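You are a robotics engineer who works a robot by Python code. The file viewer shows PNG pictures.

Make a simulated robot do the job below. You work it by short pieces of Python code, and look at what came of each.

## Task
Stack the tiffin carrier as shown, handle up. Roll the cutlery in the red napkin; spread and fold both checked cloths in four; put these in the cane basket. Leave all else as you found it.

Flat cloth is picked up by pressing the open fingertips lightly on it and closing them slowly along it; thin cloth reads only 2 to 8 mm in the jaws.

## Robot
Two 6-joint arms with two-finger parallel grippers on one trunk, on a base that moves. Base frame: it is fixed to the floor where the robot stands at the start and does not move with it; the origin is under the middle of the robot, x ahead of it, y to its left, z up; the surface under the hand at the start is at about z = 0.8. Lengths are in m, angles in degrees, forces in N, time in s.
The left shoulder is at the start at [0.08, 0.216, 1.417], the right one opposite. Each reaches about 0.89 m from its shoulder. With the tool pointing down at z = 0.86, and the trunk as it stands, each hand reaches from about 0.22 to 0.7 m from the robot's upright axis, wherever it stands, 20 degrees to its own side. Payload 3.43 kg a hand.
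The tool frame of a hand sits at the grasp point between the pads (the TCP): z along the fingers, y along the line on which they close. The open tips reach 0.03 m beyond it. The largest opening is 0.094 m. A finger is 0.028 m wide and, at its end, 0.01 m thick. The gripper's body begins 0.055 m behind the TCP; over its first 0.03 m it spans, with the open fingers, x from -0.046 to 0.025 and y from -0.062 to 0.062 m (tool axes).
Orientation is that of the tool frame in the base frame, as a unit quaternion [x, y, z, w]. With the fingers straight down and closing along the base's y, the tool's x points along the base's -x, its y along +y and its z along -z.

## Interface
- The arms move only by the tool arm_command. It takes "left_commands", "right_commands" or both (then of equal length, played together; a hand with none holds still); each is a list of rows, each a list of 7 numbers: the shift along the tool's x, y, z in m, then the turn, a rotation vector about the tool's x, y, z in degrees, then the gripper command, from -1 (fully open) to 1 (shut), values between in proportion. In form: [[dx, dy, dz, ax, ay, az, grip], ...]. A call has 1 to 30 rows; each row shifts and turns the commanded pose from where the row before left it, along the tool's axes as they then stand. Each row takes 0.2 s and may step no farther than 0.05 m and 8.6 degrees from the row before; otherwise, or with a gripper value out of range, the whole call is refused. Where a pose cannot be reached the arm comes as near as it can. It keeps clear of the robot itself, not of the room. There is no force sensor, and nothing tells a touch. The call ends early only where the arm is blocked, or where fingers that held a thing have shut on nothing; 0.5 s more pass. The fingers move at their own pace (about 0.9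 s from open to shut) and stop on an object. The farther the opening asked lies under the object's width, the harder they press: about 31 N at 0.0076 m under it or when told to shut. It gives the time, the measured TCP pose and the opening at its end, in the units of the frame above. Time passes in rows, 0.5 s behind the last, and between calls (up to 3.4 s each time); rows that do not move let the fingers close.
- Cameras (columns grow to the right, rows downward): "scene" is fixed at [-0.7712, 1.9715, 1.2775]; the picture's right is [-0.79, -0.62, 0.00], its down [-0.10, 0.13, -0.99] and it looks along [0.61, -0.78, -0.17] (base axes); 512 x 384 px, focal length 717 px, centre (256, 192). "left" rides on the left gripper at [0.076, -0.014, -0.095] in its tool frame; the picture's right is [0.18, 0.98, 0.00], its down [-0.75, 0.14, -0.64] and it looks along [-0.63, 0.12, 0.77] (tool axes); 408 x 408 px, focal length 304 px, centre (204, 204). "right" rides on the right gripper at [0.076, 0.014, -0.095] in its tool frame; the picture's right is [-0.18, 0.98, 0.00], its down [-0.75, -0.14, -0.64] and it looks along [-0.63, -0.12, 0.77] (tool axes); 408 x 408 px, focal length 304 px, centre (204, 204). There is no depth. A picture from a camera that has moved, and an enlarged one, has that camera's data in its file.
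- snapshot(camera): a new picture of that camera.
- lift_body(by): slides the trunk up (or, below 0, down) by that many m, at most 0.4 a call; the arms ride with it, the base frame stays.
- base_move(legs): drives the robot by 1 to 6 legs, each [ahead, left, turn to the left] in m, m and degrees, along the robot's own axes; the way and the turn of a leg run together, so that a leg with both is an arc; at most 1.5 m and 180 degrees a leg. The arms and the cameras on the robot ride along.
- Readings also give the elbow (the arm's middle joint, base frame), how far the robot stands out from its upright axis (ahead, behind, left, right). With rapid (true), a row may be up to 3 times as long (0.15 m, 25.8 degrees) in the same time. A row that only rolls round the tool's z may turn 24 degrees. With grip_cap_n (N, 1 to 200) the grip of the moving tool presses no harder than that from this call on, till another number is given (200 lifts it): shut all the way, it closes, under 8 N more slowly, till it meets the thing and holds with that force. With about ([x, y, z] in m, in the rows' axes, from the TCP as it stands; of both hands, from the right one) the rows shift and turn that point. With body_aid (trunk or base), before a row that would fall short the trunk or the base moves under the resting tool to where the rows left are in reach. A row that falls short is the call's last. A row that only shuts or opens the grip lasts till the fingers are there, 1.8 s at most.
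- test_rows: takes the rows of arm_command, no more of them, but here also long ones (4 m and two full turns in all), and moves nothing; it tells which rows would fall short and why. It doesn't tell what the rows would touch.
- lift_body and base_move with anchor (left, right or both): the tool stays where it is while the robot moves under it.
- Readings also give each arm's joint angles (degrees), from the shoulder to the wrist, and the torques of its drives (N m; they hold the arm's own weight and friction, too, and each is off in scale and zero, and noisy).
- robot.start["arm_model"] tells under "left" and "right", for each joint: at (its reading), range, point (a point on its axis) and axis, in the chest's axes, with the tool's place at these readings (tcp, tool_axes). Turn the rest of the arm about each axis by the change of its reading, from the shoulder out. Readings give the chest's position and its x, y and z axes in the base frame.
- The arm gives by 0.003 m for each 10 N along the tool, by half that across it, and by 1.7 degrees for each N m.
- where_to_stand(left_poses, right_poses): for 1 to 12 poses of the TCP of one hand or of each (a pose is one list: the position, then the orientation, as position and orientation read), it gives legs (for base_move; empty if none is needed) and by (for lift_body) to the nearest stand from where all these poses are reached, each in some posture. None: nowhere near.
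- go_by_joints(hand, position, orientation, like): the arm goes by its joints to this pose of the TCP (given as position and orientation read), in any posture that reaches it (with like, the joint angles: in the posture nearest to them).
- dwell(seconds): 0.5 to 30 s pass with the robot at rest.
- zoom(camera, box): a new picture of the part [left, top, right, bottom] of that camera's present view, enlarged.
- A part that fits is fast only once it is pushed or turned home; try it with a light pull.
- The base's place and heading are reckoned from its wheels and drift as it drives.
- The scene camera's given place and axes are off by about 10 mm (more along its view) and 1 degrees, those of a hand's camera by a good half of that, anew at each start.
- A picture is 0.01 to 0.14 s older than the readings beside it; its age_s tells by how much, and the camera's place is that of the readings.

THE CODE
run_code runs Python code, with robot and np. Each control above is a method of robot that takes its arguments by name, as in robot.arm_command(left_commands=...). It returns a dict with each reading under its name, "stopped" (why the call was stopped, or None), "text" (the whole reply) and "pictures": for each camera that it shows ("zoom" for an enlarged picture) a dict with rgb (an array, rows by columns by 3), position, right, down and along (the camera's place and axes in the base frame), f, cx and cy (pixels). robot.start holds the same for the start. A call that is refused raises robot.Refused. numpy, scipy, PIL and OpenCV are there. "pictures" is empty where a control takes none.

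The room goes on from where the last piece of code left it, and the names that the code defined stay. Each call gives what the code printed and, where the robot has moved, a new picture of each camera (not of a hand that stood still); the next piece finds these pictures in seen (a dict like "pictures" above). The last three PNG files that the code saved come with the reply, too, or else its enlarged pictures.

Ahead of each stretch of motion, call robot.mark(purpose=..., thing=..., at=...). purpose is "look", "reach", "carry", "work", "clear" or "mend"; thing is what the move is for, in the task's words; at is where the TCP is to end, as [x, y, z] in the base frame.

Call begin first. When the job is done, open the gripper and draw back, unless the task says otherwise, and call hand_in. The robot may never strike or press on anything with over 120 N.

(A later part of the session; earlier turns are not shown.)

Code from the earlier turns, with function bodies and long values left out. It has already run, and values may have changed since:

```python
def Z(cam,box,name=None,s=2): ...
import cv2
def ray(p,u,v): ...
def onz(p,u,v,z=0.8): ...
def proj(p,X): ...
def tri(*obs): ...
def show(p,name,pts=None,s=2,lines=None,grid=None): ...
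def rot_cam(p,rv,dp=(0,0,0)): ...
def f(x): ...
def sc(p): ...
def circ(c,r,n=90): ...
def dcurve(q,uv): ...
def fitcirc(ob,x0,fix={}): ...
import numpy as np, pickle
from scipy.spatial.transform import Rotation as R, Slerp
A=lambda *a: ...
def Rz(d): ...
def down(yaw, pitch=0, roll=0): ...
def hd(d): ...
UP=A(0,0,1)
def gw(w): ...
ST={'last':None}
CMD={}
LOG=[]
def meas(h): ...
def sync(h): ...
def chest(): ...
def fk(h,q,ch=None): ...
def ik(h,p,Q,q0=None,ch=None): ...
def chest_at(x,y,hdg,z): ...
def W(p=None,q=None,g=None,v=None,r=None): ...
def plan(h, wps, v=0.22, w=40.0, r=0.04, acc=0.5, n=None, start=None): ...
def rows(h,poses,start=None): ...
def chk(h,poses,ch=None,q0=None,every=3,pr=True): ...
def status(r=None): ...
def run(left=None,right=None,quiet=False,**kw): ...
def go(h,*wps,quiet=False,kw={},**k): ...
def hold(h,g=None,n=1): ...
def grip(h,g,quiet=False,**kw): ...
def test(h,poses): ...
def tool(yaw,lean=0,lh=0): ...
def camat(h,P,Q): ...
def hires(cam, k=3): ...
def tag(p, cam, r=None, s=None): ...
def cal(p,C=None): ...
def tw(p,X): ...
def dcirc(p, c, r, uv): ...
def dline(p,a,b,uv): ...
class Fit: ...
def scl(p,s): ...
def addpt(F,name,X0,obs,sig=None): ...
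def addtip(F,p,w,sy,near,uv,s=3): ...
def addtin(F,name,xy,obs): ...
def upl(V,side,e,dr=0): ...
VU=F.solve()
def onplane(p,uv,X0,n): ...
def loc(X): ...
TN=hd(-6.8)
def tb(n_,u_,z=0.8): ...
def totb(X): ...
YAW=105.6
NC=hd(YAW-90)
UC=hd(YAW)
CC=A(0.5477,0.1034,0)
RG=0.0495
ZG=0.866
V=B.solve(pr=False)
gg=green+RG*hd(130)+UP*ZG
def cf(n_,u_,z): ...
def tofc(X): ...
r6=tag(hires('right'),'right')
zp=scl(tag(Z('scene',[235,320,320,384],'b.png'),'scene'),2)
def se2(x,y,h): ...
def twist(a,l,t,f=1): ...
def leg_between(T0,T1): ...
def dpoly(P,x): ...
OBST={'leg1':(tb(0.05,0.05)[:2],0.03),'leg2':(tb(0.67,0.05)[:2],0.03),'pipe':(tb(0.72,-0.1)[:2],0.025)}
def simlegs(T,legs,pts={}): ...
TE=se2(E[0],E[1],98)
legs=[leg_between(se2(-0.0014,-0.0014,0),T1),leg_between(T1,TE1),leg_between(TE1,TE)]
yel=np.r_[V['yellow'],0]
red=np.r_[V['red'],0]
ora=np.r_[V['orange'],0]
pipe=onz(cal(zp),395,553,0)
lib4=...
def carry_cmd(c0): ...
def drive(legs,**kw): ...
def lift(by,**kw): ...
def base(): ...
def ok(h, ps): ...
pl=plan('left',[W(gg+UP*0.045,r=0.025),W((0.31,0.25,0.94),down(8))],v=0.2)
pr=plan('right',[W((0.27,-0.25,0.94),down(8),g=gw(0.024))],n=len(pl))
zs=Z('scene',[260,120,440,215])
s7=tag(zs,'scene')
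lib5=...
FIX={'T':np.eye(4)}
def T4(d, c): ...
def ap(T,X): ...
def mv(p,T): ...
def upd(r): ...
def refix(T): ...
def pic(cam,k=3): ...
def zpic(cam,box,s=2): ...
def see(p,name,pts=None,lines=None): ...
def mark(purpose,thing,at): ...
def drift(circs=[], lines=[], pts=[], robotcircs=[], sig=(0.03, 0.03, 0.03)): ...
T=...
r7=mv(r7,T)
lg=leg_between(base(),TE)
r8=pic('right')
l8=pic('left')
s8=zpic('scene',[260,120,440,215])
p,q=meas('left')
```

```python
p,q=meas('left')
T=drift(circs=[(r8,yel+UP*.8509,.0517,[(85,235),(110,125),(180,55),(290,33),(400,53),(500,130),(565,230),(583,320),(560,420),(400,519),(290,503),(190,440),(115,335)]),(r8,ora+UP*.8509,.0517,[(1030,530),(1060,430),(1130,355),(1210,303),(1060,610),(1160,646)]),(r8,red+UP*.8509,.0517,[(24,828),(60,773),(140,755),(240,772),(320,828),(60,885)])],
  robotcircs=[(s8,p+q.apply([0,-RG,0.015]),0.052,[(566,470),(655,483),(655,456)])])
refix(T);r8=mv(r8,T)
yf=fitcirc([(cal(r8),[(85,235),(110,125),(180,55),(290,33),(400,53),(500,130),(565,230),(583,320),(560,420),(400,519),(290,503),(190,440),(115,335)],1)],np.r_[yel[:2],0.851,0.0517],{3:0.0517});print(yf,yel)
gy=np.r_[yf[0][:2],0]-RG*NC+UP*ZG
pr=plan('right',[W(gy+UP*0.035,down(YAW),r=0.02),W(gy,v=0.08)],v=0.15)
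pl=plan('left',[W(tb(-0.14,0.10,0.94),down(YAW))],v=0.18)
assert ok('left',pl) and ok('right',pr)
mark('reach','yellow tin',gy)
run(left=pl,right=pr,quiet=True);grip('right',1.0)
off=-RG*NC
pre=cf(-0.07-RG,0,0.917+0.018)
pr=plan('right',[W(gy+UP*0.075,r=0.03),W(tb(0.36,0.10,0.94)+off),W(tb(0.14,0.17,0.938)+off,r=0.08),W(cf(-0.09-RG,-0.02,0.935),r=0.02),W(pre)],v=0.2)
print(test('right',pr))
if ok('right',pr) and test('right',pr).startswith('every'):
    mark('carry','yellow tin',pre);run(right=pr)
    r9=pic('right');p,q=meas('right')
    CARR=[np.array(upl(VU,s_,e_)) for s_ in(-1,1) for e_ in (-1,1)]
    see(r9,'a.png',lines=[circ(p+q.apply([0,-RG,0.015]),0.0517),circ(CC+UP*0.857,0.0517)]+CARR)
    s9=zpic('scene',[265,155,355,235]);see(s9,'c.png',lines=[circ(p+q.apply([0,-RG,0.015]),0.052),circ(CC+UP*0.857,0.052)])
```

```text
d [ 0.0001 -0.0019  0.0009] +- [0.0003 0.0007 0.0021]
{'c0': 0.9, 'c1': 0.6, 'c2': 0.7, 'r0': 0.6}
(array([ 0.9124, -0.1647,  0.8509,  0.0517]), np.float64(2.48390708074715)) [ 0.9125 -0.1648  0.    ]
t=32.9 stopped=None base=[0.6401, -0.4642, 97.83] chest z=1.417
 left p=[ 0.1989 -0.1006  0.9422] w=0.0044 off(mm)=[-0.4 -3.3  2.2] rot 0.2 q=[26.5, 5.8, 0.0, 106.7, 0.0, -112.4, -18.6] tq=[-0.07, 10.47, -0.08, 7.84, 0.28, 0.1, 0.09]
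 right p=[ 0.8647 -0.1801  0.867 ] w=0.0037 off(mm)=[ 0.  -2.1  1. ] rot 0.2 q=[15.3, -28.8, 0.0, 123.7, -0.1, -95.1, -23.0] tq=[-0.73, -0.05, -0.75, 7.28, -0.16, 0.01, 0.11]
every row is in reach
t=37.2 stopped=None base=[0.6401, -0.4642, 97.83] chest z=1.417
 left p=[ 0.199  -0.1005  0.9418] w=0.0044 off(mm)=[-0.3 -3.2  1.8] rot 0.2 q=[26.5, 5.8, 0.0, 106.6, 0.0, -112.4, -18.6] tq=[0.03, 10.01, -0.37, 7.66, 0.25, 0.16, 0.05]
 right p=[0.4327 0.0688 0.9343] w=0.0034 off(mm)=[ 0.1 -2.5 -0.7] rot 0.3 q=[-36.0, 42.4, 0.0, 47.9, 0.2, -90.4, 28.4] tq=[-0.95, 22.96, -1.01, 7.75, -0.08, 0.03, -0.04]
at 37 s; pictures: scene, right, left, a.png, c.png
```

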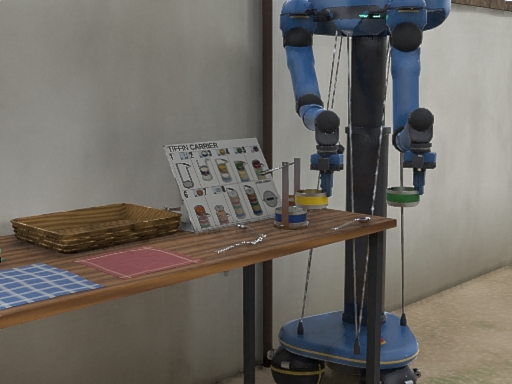

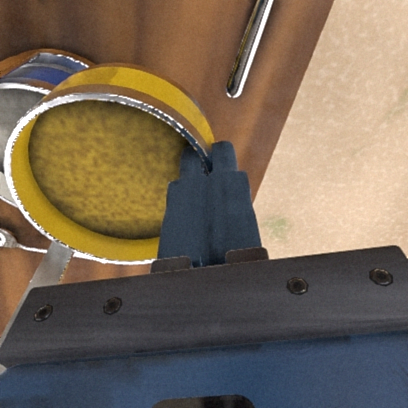

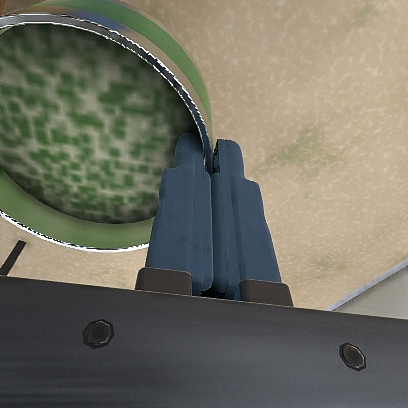

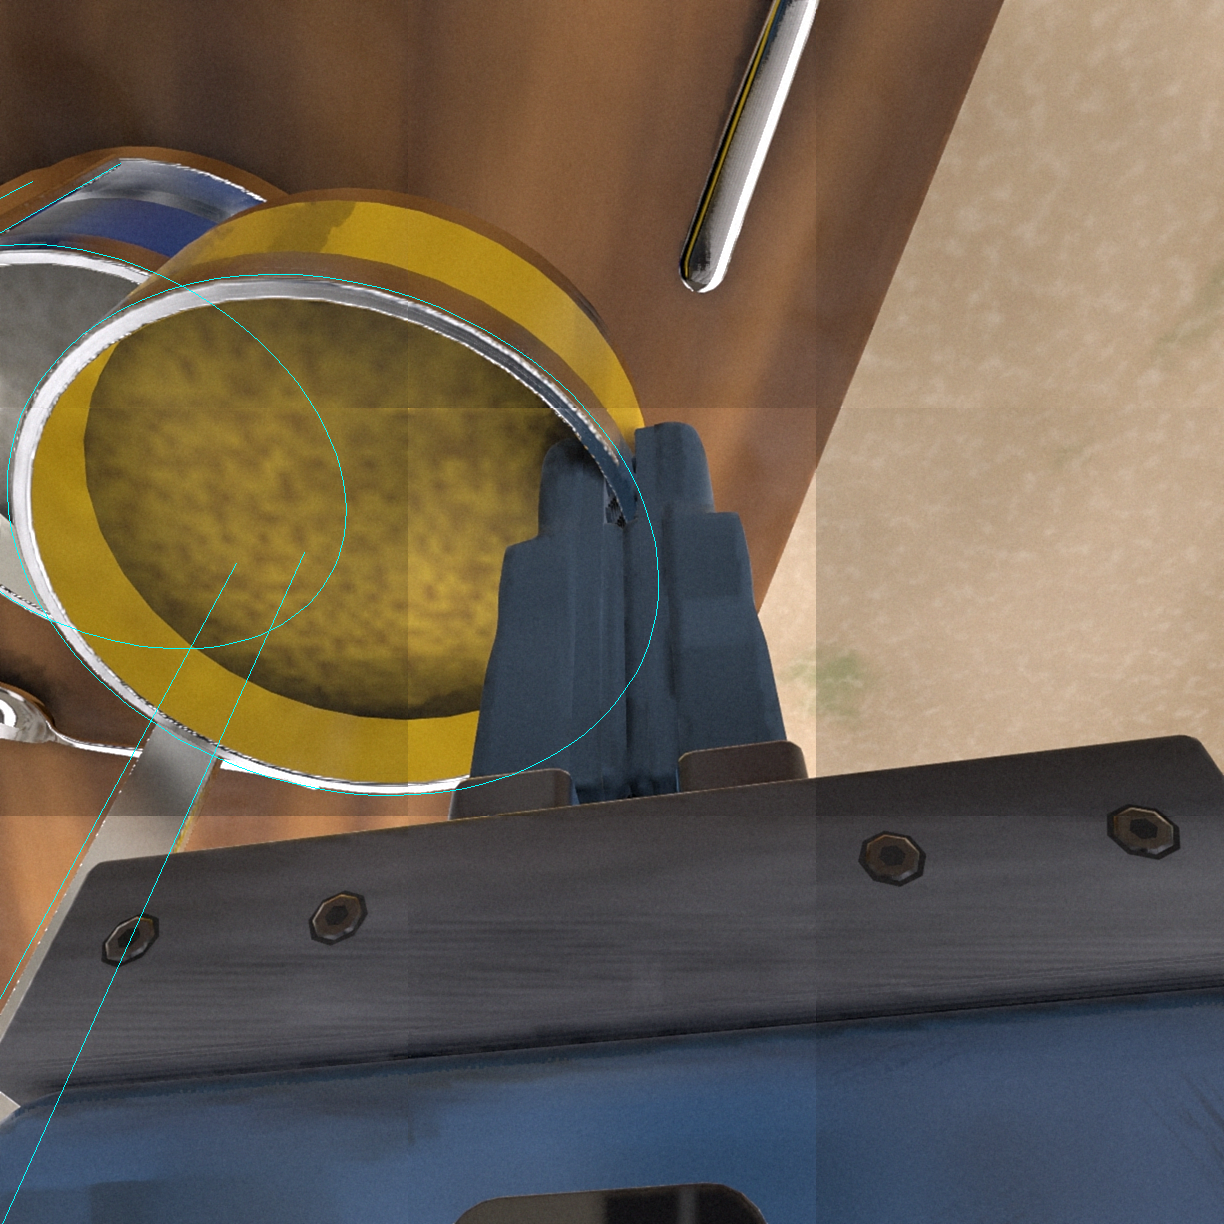

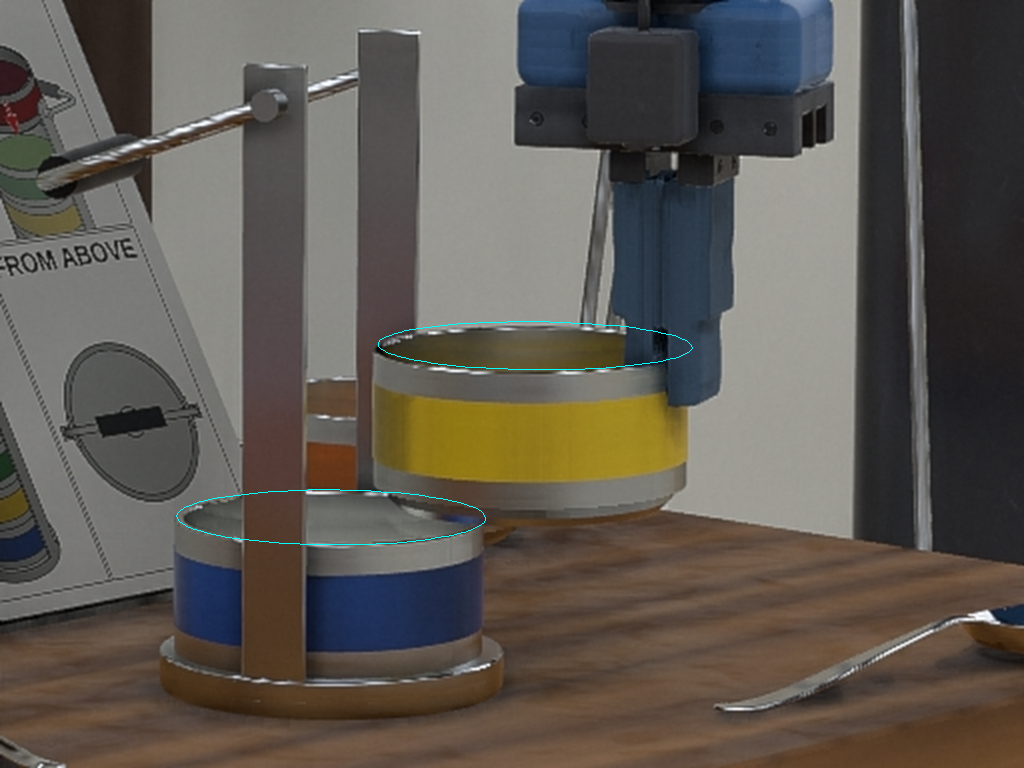

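```python
sync('left');sync('right');p,q=meas('right');print(tofc(p))
ti=fitcirc([(cal(r9),[(270,278),(420,300),(540,371),(610,450),(12,480),(32,398),(95,328),(65,640),(160,728),(300,786),(420,792)],1)],np.r_[p[:2]+RG*NC[:2],p[2]-0.015,0.052],{3:0.0515})
print(ti,tofc(ti[0]),p[2]-ti[0][2])
T=drift(circs=[(r9,CC+UP*0.857,0.0515,[(20,250),(90,255),(145,273),(0,596),(45,620)]),(r9,CC+UP*.8109,0.0575,[(130,159),(200,172),(260,198)])],lines=[(r9,*upl(VU,1,1),[(150,728),(80,868)]),(r9,*upl(VU,1,-1),[(218,755),(180,850)])],sig=(0.003,0.003,0.003))
o=ap(T,np.r_[ti[0][:2],0])-p;o[2]=0
refix(T);sync('right');p,q=meas('right');o=ap(T,np.r_[ti[0][:2],0])-p;o[2]=0;print('tin from TCP',o@NC,o@UC)
tgt=CC-o+UP*0.915
mark('carry','yellow tin',tgt)
go('right',W(tgt-0.05*NC+UP*0.019,r=0.01,v=0.07),W(tgt+UP*0.017,r=0.004,v=0.07),W(tgt,v=0.03))
s9=zpic('scene',[265,175,335,235]);see(s9,'c.png',lines=[circ(CC+UP*0.902,0.052)])
```

```text
[-0.1201 -0.0024]
(array([0.4807, 0.0824, 0.9187, 0.0515]), np.float64(1.6750944768681513)) [-0.0702 -0.0022] 0.015574325313577275
d [ 0.0005 -0.0008 -0.0004] +- [0.0008 0.0003 0.0029]
{'c0': 0.7, 'c1': 0.3, 'l0': 0.4, 'l1': 0.5}
tin from TCP 0.04985911092554554 0.00013210172295566845
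t=39.3 stopped=None base=[0.6405, -0.465, 97.81] chest z=1.417
 left p=[ 0.1994 -0.1014  0.9419] w=0.0044 off(mm)=[-0.1 -0.2  0.1] rot 0.0 q=[26.5, 5.8, 0.0, 106.6, 0.0, -112.3, -18.6] tq=[0.1, 10.12, -0.03, 7.52, 0.17, 0.21, 0.06]
 right p=[0.4992 0.0896 0.9177] w=0.0034 off(mm)=[-0.5 -0.3  2.7] rot 0.4 q=[-29.7, 36.3, 0.0, 56.0, -0.1, -92.4, 22.1] tq=[-1.04, 18.35, -1.24, 5.73, 0.09, 0.0, -0.03]
at 39 s; pictures: scene, right, c.png
```

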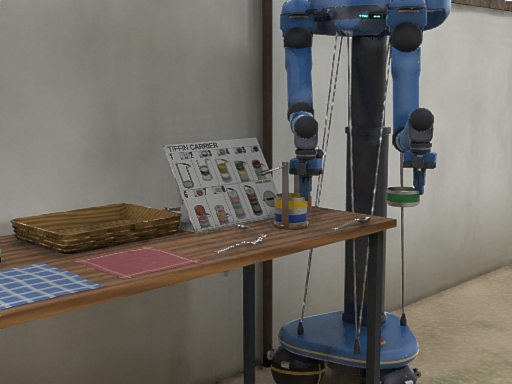

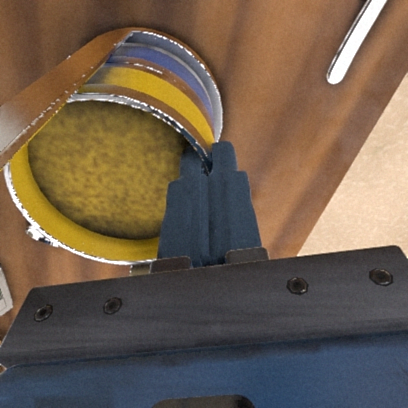

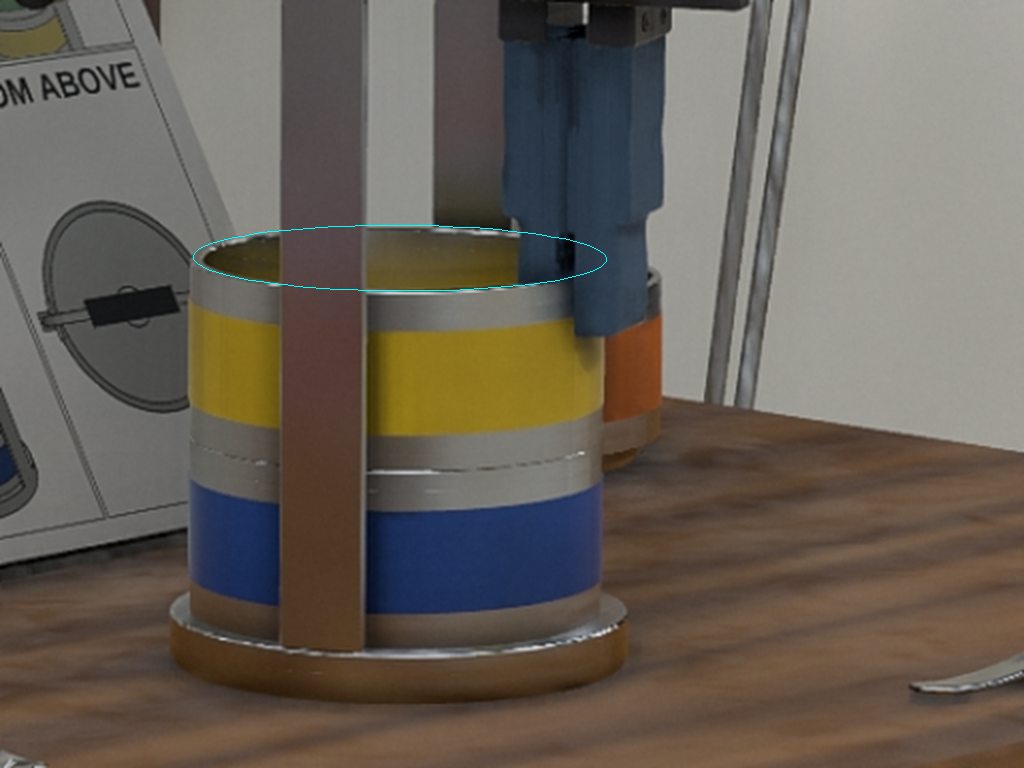

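```python
mark('clear','yellow tin',cf(-0.13,-0.03,0.955))
grip('right',gw(0.022),quiet=True)
p=CMD['right'][0];gr=red-RG*NC+UP*ZG
pr=plan('right',[W(p+UP*0.034,r=0.01),W(cf(-0.115,-0.02,0.955),r=0.04),W(tb(0.12,0.12,0.95),r=0.08),W(tb(0.36,0.09,0.94)),W(tb(0.585,0.11,0.93),r=0.07),W(gr+UP*0.035+0.005*TN,r=0.01),W(gr+UP*0.03)],v=0.24)
pre=cf(-0.07-RG,0,0.962+0.016)
pl=plan('left',[W(cf(-0.17,-0.05,0.972),r=0.04),W(pre)],v=0.2)
pl=hold('left',n=len(pr)-len(pl))+pl;print(len(pr),len(pl))
print(test('right',pr),test('left',pl))
if ok('right',pr) and ok('left',pl):
    mark('reach','red tin',gr+UP*0.03);run(right=pr,left=pl)
    r10=pic('right');see(r10,'a.png',lines=[circ(red+UP*0.8509,0.0517)])
    l10=pic('left');p,q=meas('left')
    see(l10,'b.png',lines=[circ(p+q.apply([0,-RG,0.015]),0.0517),circ(CC+UP*0.9015,0.0517)]+CARR)
    s9=zpic('scene',[265,150,355,235]);see(s9,'c.png',lines=[circ(p+q.apply([0,-RG,0.015]),0.052),circ(CC+UP*0.9015,0.052)])
```

```text
22 22
right hand would fall short: row 17 (row 17: the arm would meet the robot's body; short by 0.029 m and 0.0 degrees; another posture of the arm reaches the last pose; with body_aid the robot looks for a place from which the rows are in reach) left hand would fall short: row 21, 22 (row 21: the arm would meet the other arm; short by 0.02 m and 0.0 degrees; no clear posture reaches the last pose from here; it does with the base -0.071 m ahead and -0.071 to the left; it does with the tool turned by [4.0, -15.0, 0.0] degrees about the base axes; with body_aid the robot looks for a place from which the rows are in reach)
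left OUT OF REACH 0.6300321279612283
left 0 [ 0.2   -0.101  0.942] [  26.    6.    0.  107.   -0. -112.  -19.] err 0.0
left 2 [ 0.2   -0.101  0.942] [  26.    6.    0.  107.   -0. -112.  -19.] err 0.0
left 4 [ 0.2   -0.101  0.942] [  26.    6.    0.  107.   -0. -112.  -19.] err 0.0
left 6 [ 0.2   -0.101  0.942] [  26.    6.    0.  107.   -0. -112.  -19.] err 0.0
left 8 [ 0.2   -0.101  0.942] [  26.    6.    0.  107.   -0. -112.  -19.] err 0.0
left 10 [ 0.2   -0.101  0.942] [  26.    6.    0.  107.   -0. -112.  -19.] err 0.0
left 12 [ 0.209 -0.096  0.943] [  25.    6.    0.  107.   -0. -113.  -17.] err 0.0
left 14 [ 0.266 -0.064  0.952] [  15.    6.    0.  108.   -0. -114.   -7.] err 0.0
left 16 [ 0.329 -0.029  0.962] [   5.    9.    0.  106.   -0. -115.    3.] err 0.5
left 18 [0.391 0.01  0.971] [  -5.   14.    0.  101.   -0. -115.   13.] err 0.6
left 20 [0.427 0.062 0.977] [  -9.   22.    0.   91.   -0. -112.   17.] err 0.0
left 21 [0.433 0.071 0.978] [ -10.   24.    0.   88.   -0. -112.   18.] err 0.0
at 40 s; pictures: scene, right
```

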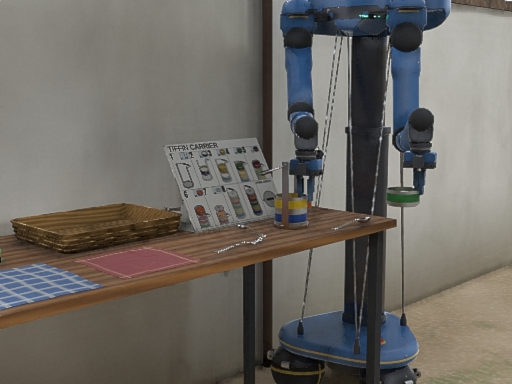

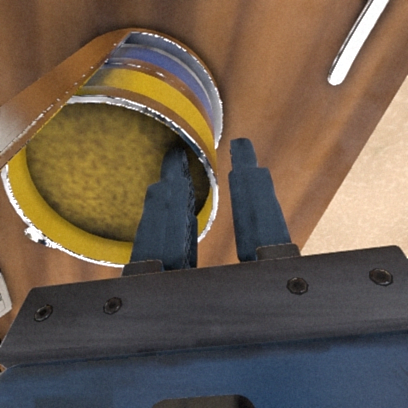

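```python
lib6=r'''
def test2(left=None,right=None):
    PP={h:list(x) for h,x in (('left',left),('right',right)) if x};n=max(len(x) for x in PP.values())
    for h in PP: PP[h]+=[PP[h][-1]]*(n-len(PP[h]))
    if n>30:
        ks=np.unique(np.round(np.linspace(0,n-1,30)).astype(int));PP={h:[PP[h][k] for k in ks] for h in PP}
    t=robot.test_rows(**{h+'_commands':rows(h,PP[h]) for h in PP})['text']
    if not t.startswith('every'): print(t)
    return t.startswith('every')
def do(purpose,thing,left=None,right=None,**kw):
    if not test2(left,right): raise RuntimeError('not in reach')
    ps=right or left
    if left and right and kw.pop('lead','right')=='left': ps=left
    mark(purpose,thing,ps[-1][0]);return run(left=left,right=right,**kw)
'''
open('lib6.py','w').write(lib6);exec(lib6)
p=CMD['right'][0]
pr=plan('right',[W(p+UP*0.034,r=0.01),W(cf(-0.115,-0.02,0.955),r=0.04),W(tb(0.12,0.12,0.95),r=0.08),W(tb(0.36,0.10,0.94)),W(tb(0.555,0.135,0.925),r=0.05),W(gr+UP*0.035+0.005*TN,r=0.01),W(gr+UP*0.03)],v=0.24)
pl=plan('left',[W(cf(-0.17,-0.04,0.962),r=0.04),W(pre)],v=0.2)
pl=hold('left',n=len(pr)-len(pl))+pl
do('reach','red tin',left=pl,right=pr)
r10=pic('right');see(r10,'a.png',lines=[circ(red+UP*0.8509,0.0517)])
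l10=pic('left');p,q=meas('left')
see(l10,'b.png',lines=[circ(p+q.apply([0,-RG,0.015]),0.0517),circ(CC+UP*0.9015,0.0517)]+CARR)
s9=zpic('scene',[265,150,355,235]);see(s9,'c.png',lines=[circ(p+q.apply([0,-RG,0.015]),0.052),circ(CC+UP*0.9015,0.052)])
```

```text
t=45.6 stopped=None base=[0.6405, -0.465, 97.81] chest z=1.417
 left p=[0.4337 0.0694 0.9783] w=0.0044 off(mm)=[ 1.1 -1.9  0.3] rot 0.5 q=[-10.1, 23.1, 0.0, 89.0, 0.1, -111.8, 17.6] tq=[0.11, 15.34, -0.36, 7.82, 0.25, 0.18, 0.06]
 right p=[0.9323 0.0203 0.8976] w=0.0214 off(mm)=[-0.3 -0.3  1.6] rot 0.2 q=[21.3, 5.3, 0.0, 99.0, -0.2, -104.4, -29.0] tq=[0.35, 11.17, -0.68, 7.44, -0.09, 0.13, -0.11]
at 46 s; pictures: scene, right, left, a.png, b.png, c.png
```

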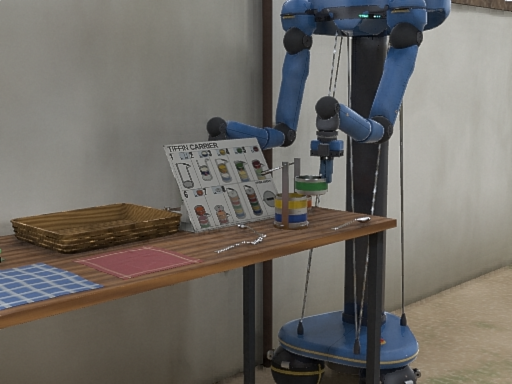

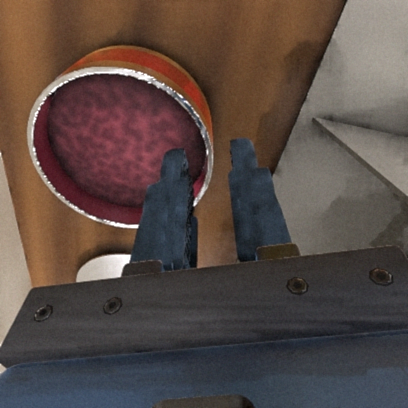

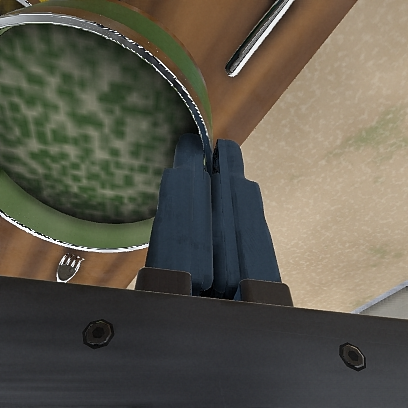

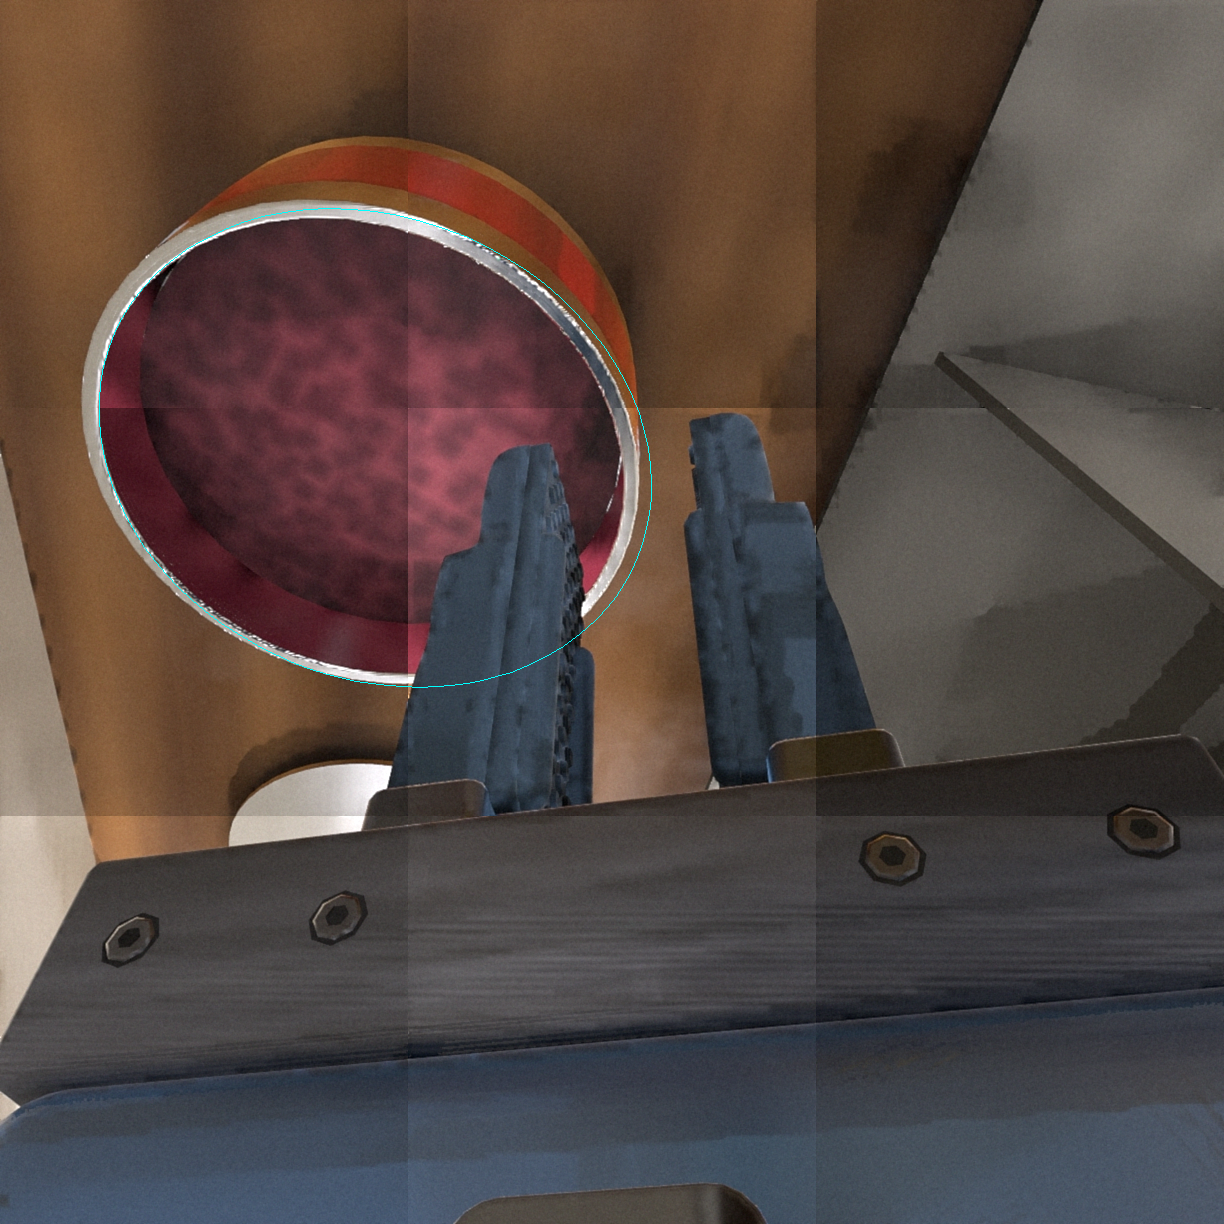

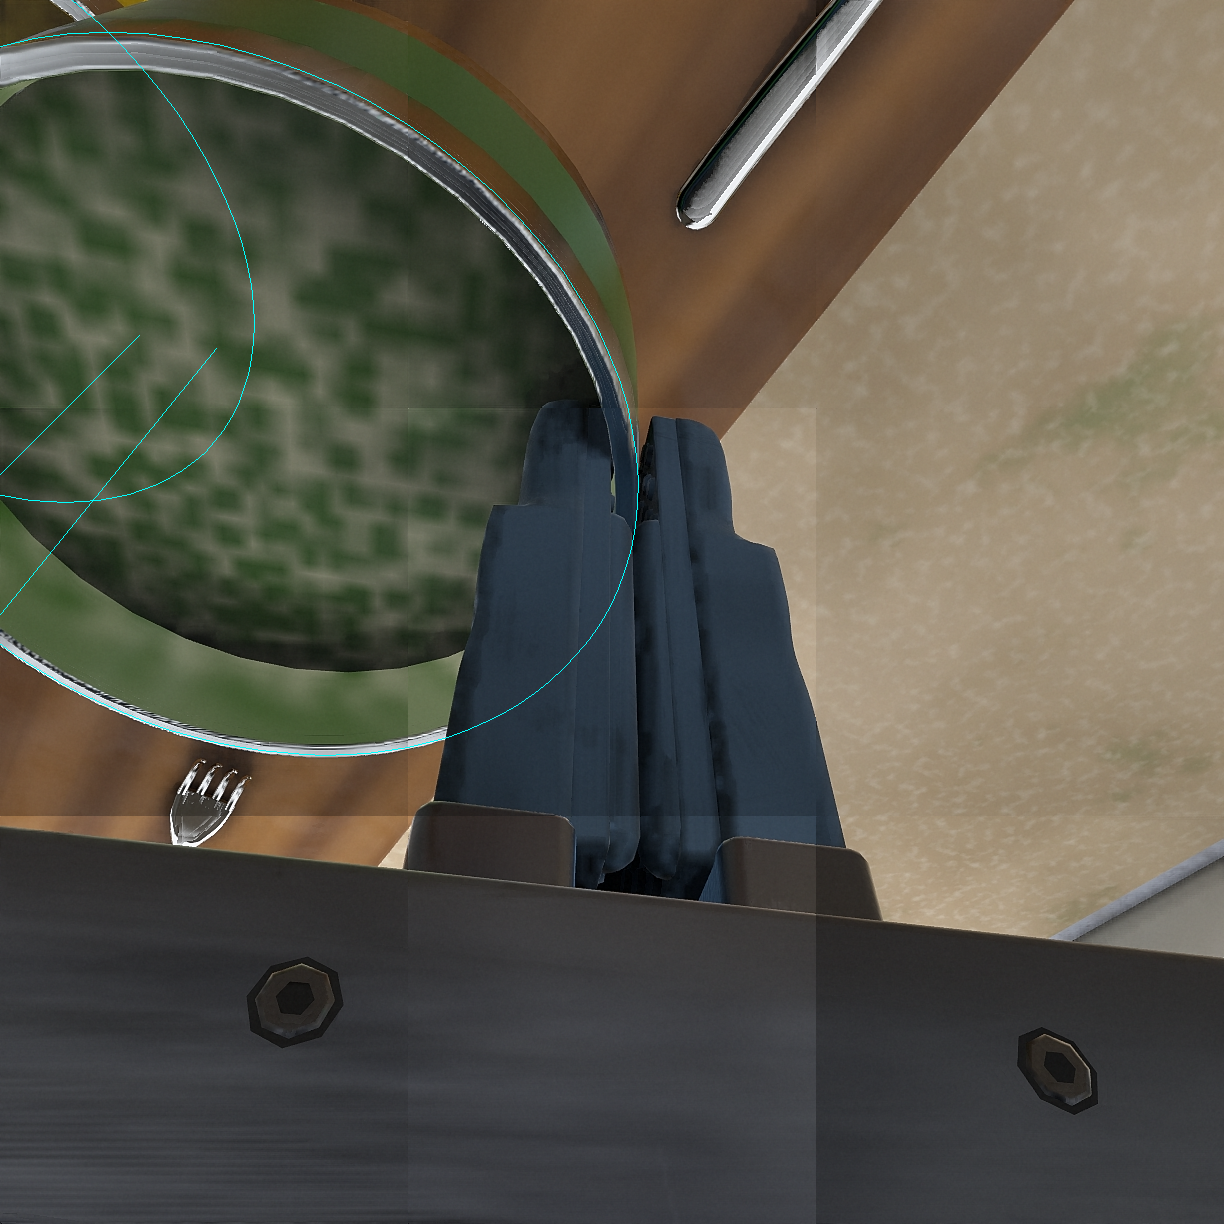

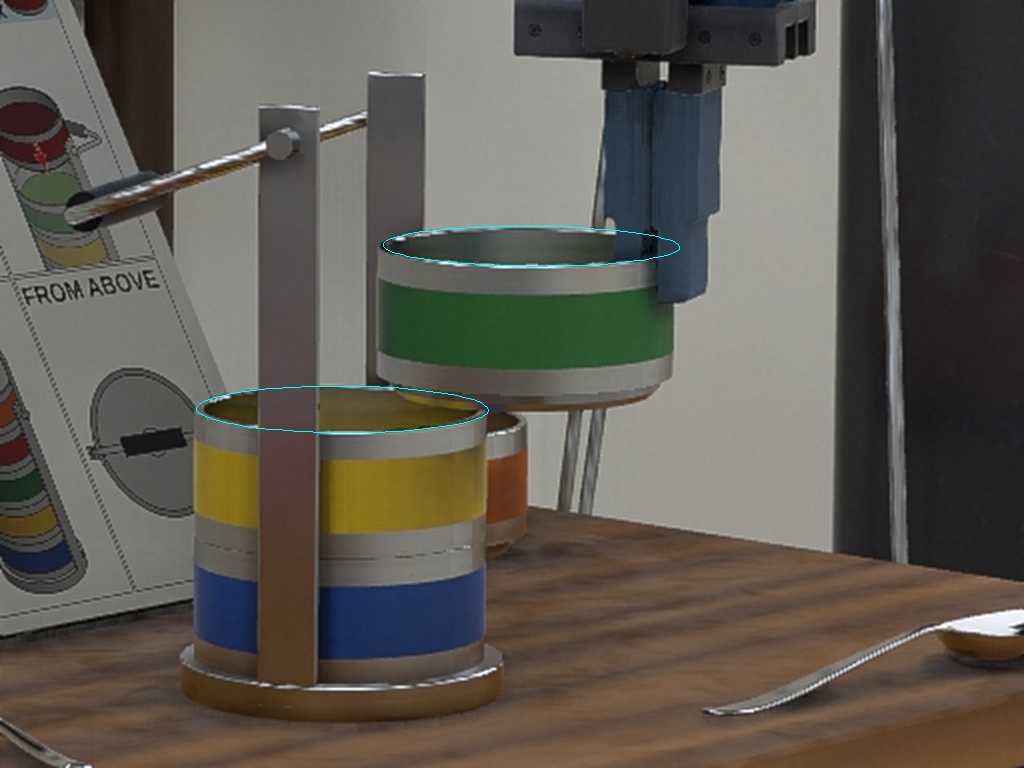

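```python
def syncp(h): CMD[h][0]=meas(h)[0]
def carry_cmd(c0):
    c1=chest();a=np.arctan2(c1[1][1,0],c1[1][0,0])-np.arctan2(c0[1][1,0],c0[1][0,0]);M=R.from_rotvec([0,0,a])
    b1=A(*ST['last']['robot x, y, heading'][:2],c1[0][2]);b0=A(*ST['b0'],c0[0][2])
    for h in CMD: CMD[h]=[b1+M.apply(CMD[h][0]-b0),M*CMD[h][1],CMD[h][2]]
_drive,_lift=drive,lift
def drive(legs,**kw): ST['b0']=ST['last']['robot x, y, heading'][:2];return _drive(legs,**kw)
def lift(by,**kw): ST['b0']=ST['last']['robot x, y, heading'][:2];return _lift(by,**kw)
syncp('left');syncp('right')
print('spoon tip L/R',onz(cal(l10),693,229,0.802),onz(cal(r9),702,292,0.802),onz(cal(r6),570,390,0.802))
print('fork tine L',onz(cal(l10),250,776,0.8193),V['tine'])
rf=fitcirc([(cal(r10),[(82,400),(110,300),(190,228),(310,200),(420,215),(530,275),(610,365),(640,470),(620,570),(400,685),(290,665),(170,590),(105,500)],1)],np.r_[red[:2],0.851,0.0517],{3:0.0515});print(rf,red)
red=np.r_[rf[0][:2],0];gr=red-RG*NC+UP*ZG
lidf=fitcirc([(cal(r10),[(228,840),(245,800),(290,772),(340,762),(390,765)],1)],[0.98,0.22,0.81,0.052],{2:0.809,3:0.052});print('lid',lidf)
tgt=cf(-RG,0.0,0.960)
pl=plan('left',[W(tgt-0.05*NC+UP*0.018,r=0.01,v=0.07),W(tgt+UP*0.017,r=0.004,v=0.07),W(tgt,v=0.03)])
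pr=plan('right',[W(gr+UP*0.02,r=0.01),W(gr,v=0.06)],v=0.08)
do('carry','green tin',left=pl,right=pr,lead='left')
s9=zpic('scene',[260,160,340,235]);see(s9,'c.png',lines=[circ(CC+UP*0.9465,0.052)])
```

```text
spoon tip L/R [0.4116 0.0657 0.802 ] [0.4135 0.0673 0.802 ] [0.4151 0.0681 0.802 ]
fork tine L [0.4736 0.3324 0.8193] [0.4745 0.3356 0.8192]
(array([0.9823, 0.032 , 0.8527, 0.0515]), np.float64(0.7089874441788695)) [0.9803 0.0339 0.    ]
lid (array([0.9991, 0.2121, 0.809 , 0.052 ]), np.float64(0.3902707357572427))
t=47.7 stopped=None base=[0.6405, -0.465, 97.81] chest z=1.417
 left p=[0.5001 0.0907 0.9618] w=0.0044 off(mm)=[0.1 0.6 1.8] rot 0.5 q=[-17.4, 27.1, 0.0, 79.5, 0.1, -106.5, 24.9] tq=[-0.15, 14.6, -0.48, 6.95, -0.05, 0.18, 0.11]
 right p=[0.9351 0.0186 0.8654] w=0.0214 off(mm)=[ 0.5 -0.1 -0.6] rot 0.2 q=[21.7, 4.7, 0.0, 93.9, -0.2, -98.7, -29.4] tq=[-0.53, 11.43, -0.79, 7.03, -0.16, 0.2, 0.02]
at 48 s; pictures: scene, right, left, c.png
```

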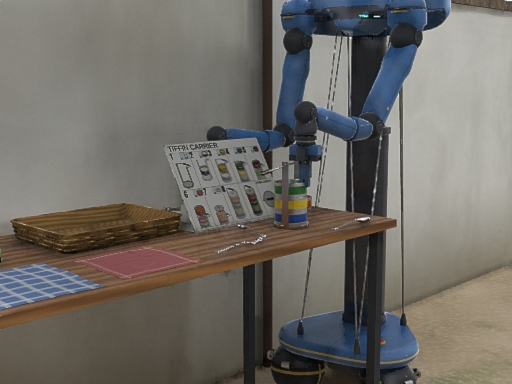

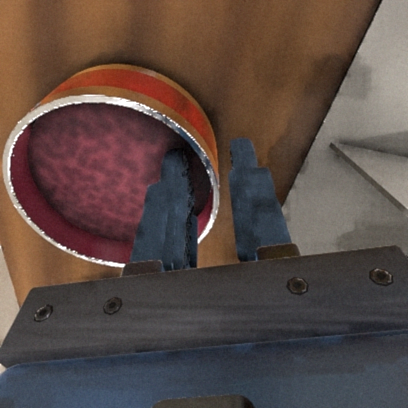

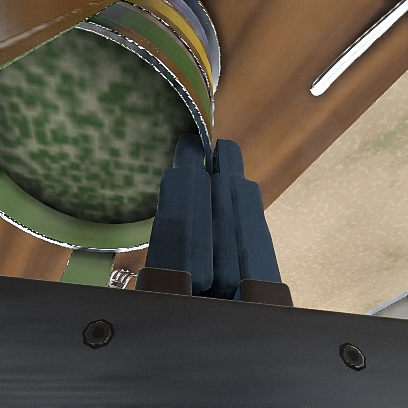

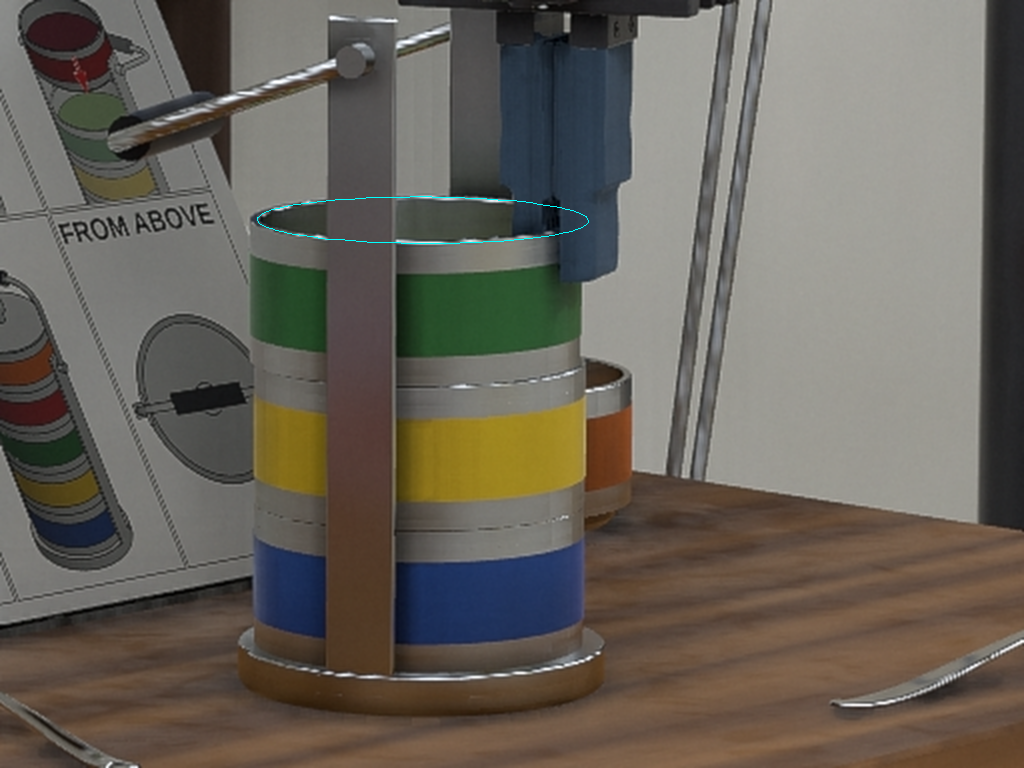

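```python
mark('reach','red tin',gr)
run(left=hold('left',gw(0.022)),right=hold('right',1.0))
p=CMD['left'][0]
pl=plan('left',[W(p+UP*0.03,r=0.01),W(cf(-0.12,0,0.99),r=0.03),W(cf(-0.19,-0.03,0.955)),W(tb(-0.14,0.11,0.94))],v=0.22)
do('clear','green tin',left=pl,quiet=True)
pre=cf(-0.07-RG,0,1.0065+0.016)
pr=plan('right',[W(gr+UP*0.045,r=0.025),W(tb(0.555,0.125,0.93),r=0.04),W(tb(0.36,0.09,0.94)),W(tb(0.11,0.14,0.99),r=0.08),W(cf(-0.09-RG,-0.02,1.022),r=0.02),W(pre)],v=0.22)
do('carry','red tin',right=pr)
r11=pic('right');p,q=meas('right')
see(r11,'a.png',lines=[circ(p+q.apply([0,-RG,0.015]),0.0515),circ(CC+UP*0.9465,0.0515)]+CARR)
s9=zpic('scene',[255,140,355,235]);see(s9,'c.png',lines=[circ(p+q.apply([0,-RG,0.015]),0.052),circ(CC+UP*0.9465,0.052)])
```

```text
t=49.0 stopped=None base=[0.6405, -0.465, 97.81] chest z=1.417
 left p=[0.5001 0.0908 0.9608] w=0.0224 off(mm)=[0.1 0.7 0.8] rot 0.5 q=[-17.4, 27.1, 0.0, 79.3, 0.1, -106.3, 24.9] tq=[-0.32, 13.89, -0.27, 6.33, 0.27, 0.21, 0.06]
 right p=[0.9351 0.0183 0.8653] w=0.0044 off(mm)=[ 0.5 -0.4 -0.7] rot 0.1 q=[21.8, 4.7, 0.0, 93.9, 0.0, -98.8, -29.5] tq=[0.44, 11.73, -0.72, 7.96, -0.12, 0.11, 0.05]
right hand would fall short: row 13, 14, 16 (row 13: joint 5 at its end (1 is at the shoulder); short by 0.011 m and 0.0 degrees; another posture of the arm reaches the last pose; with body_aid the robot looks for a place from which the rows are in reach)
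Traceback (most recent call last):
  File "code29", line 8, in <module>
    do('carry','red tin',right=pr)
    ~~^^^^^^^^^^^^^^^^^^^^^^^^^^^^
RuntimeError: not in reach
at 52 s; pictures: scene, right, left
```

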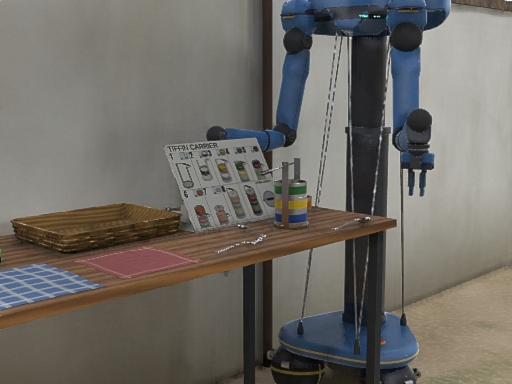

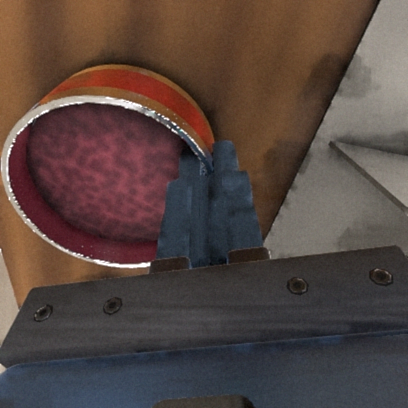

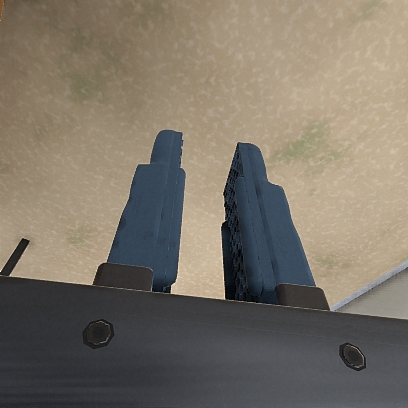

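```python
mark('carry','red tin',pre)
lift(0.04)
pr=plan('right',[W(tb(0.555,0.125,0.93),r=0.04),W(tb(0.36,0.09,0.95)),W(tb(0.11,0.14,0.995),r=0.08),W(cf(-0.09-RG,-0.02,1.022),r=0.02),W(pre)],v=0.22)
do('carry','red tin',right=pr)
r11=pic('right');p,q=meas('right')
see(r11,'a.png',lines=[circ(p+q.apply([0,-RG,0.015]),0.0515),circ(CC+UP*0.9465,0.0515)]+CARR)
s9=zpic('scene',[255,140,355,235]);see(s9,'c.png',lines=[circ(p+q.apply([0,-RG,0.015]),0.052),circ(CC+UP*0.9465,0.052)])
```

```text
t=52.7 stopped=None base=[0.6405, -0.465, 97.81] chest z=1.457
 left p=[ 0.2003 -0.0846  0.9791] w=0.0224 off(mm)=[-0.2  2.8 -1. ] rot 0.4 q=[25.2, 7.6, 0.0, 103.8, 0.2, -111.3, -17.6] tq=[0.09, 10.43, -0.17, 7.43, 0.1, 0.04, 0.06]
 right p=[0.9349 0.0198 0.9061] w=0.0044 off(mm)=[0.3 1.1 0. ] rot 0.0 q=[21.8, 4.9, 0.0, 93.9, 0.0, -99.0, -29.4] tq=[0.04, 12.84, -0.83, 8.42, -0.18, 0.11, -0.11]
t=57.7 stopped=None base=[0.6405, -0.465, 97.81] chest z=1.457
 left p=[ 0.1998 -0.0852  0.9794] w=0.0224 off(mm)=[-0.7  2.2 -0.7] rot 0.4 q=[25.2, 7.6, 0.0, 103.8, 0.2, -111.4, -17.7] tq=[0.15, 10.21, -0.39, 7.19, 0.13, 0.14, 0.03]
 right p=[0.432  0.0702 1.0215] w=0.0044 off(mm)=[-0.6 -1.1 -1. ] rot 0.1 q=[-35.9, 42.5, 0.0, 56.2, 0.1, -98.8, 28.3] tq=[-0.59, 22.26, -1.75, 7.52, -0.21, 0.07, 0.06]
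at 58 s; pictures: scene, right, left, a.png, c.png
```

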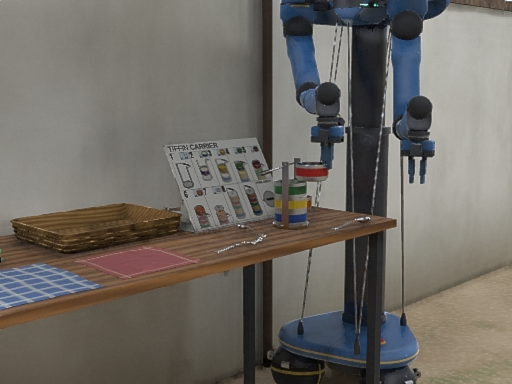

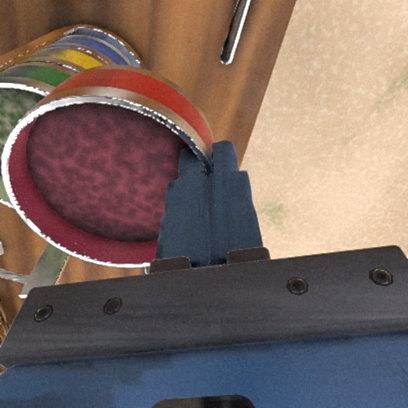

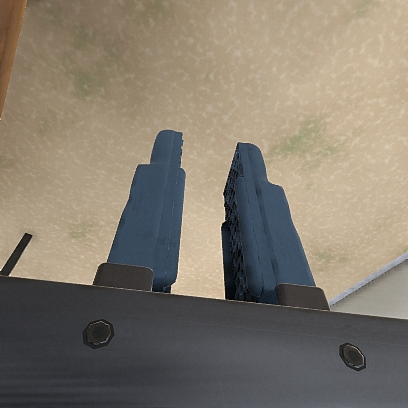

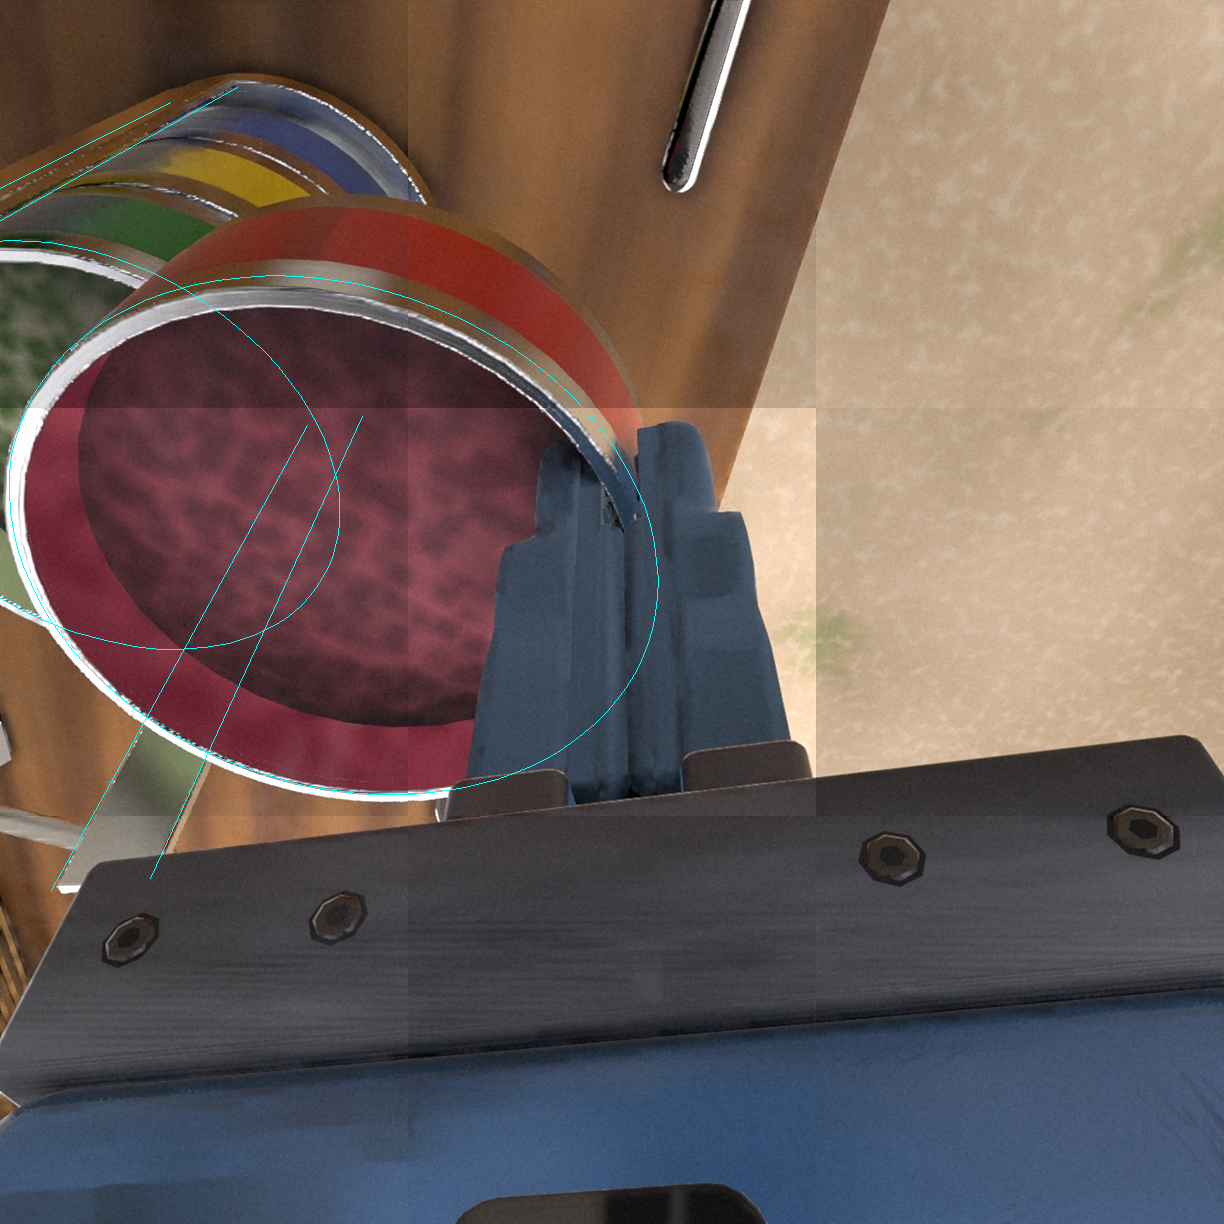

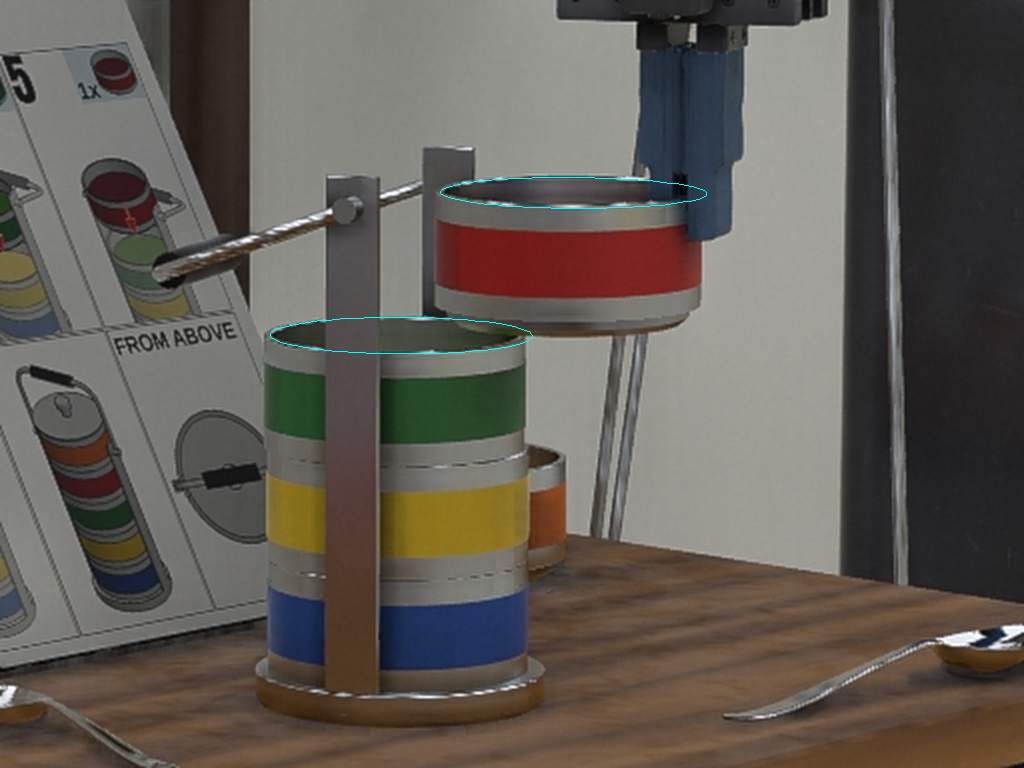

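```python
syncp('right');print(tofc(CMD['right'][0]))
tgt=cf(-RG,-0.0008,1.005)
do('carry','red tin',right=plan('right',[W(tgt-0.05*NC+UP*0.017,r=0.01,v=0.07),W(tgt+UP*0.016,r=0.004,v=0.07),W(tgt,v=0.03)]))
s9=zpic('scene',[255,150,345,235]);see(s9,'c.png',lines=[circ(CC+UP*0.9915,0.052)])
```

```text
[-0.1204 -0.0009]
t=59.8 stopped=None base=[0.6405, -0.465, 97.81] chest z=1.457
 left p=[ 0.2    -0.0853  0.9796] w=0.0224 off(mm)=[-0.5  2.1 -0.5] rot 0.4 q=[25.2, 7.6, 0.0, 103.8, 0.2, -111.4, -17.7] tq=[-0.11, 10.09, -0.1, 7.08, 0.11, 0.18, 0.07]
 right p=[0.5008 0.089  1.0059] w=0.0044 off(mm)=[ 0.6 -0.3  0.9] rot 0.2 q=[-29.6, 36.0, 0.0, 65.2, -0.1, -101.3, 21.9] tq=[0.18, 19.6, -0.64, 7.24, -0.06, 0.18, -0.01]
at 60 s; pictures: scene, right, c.png
```

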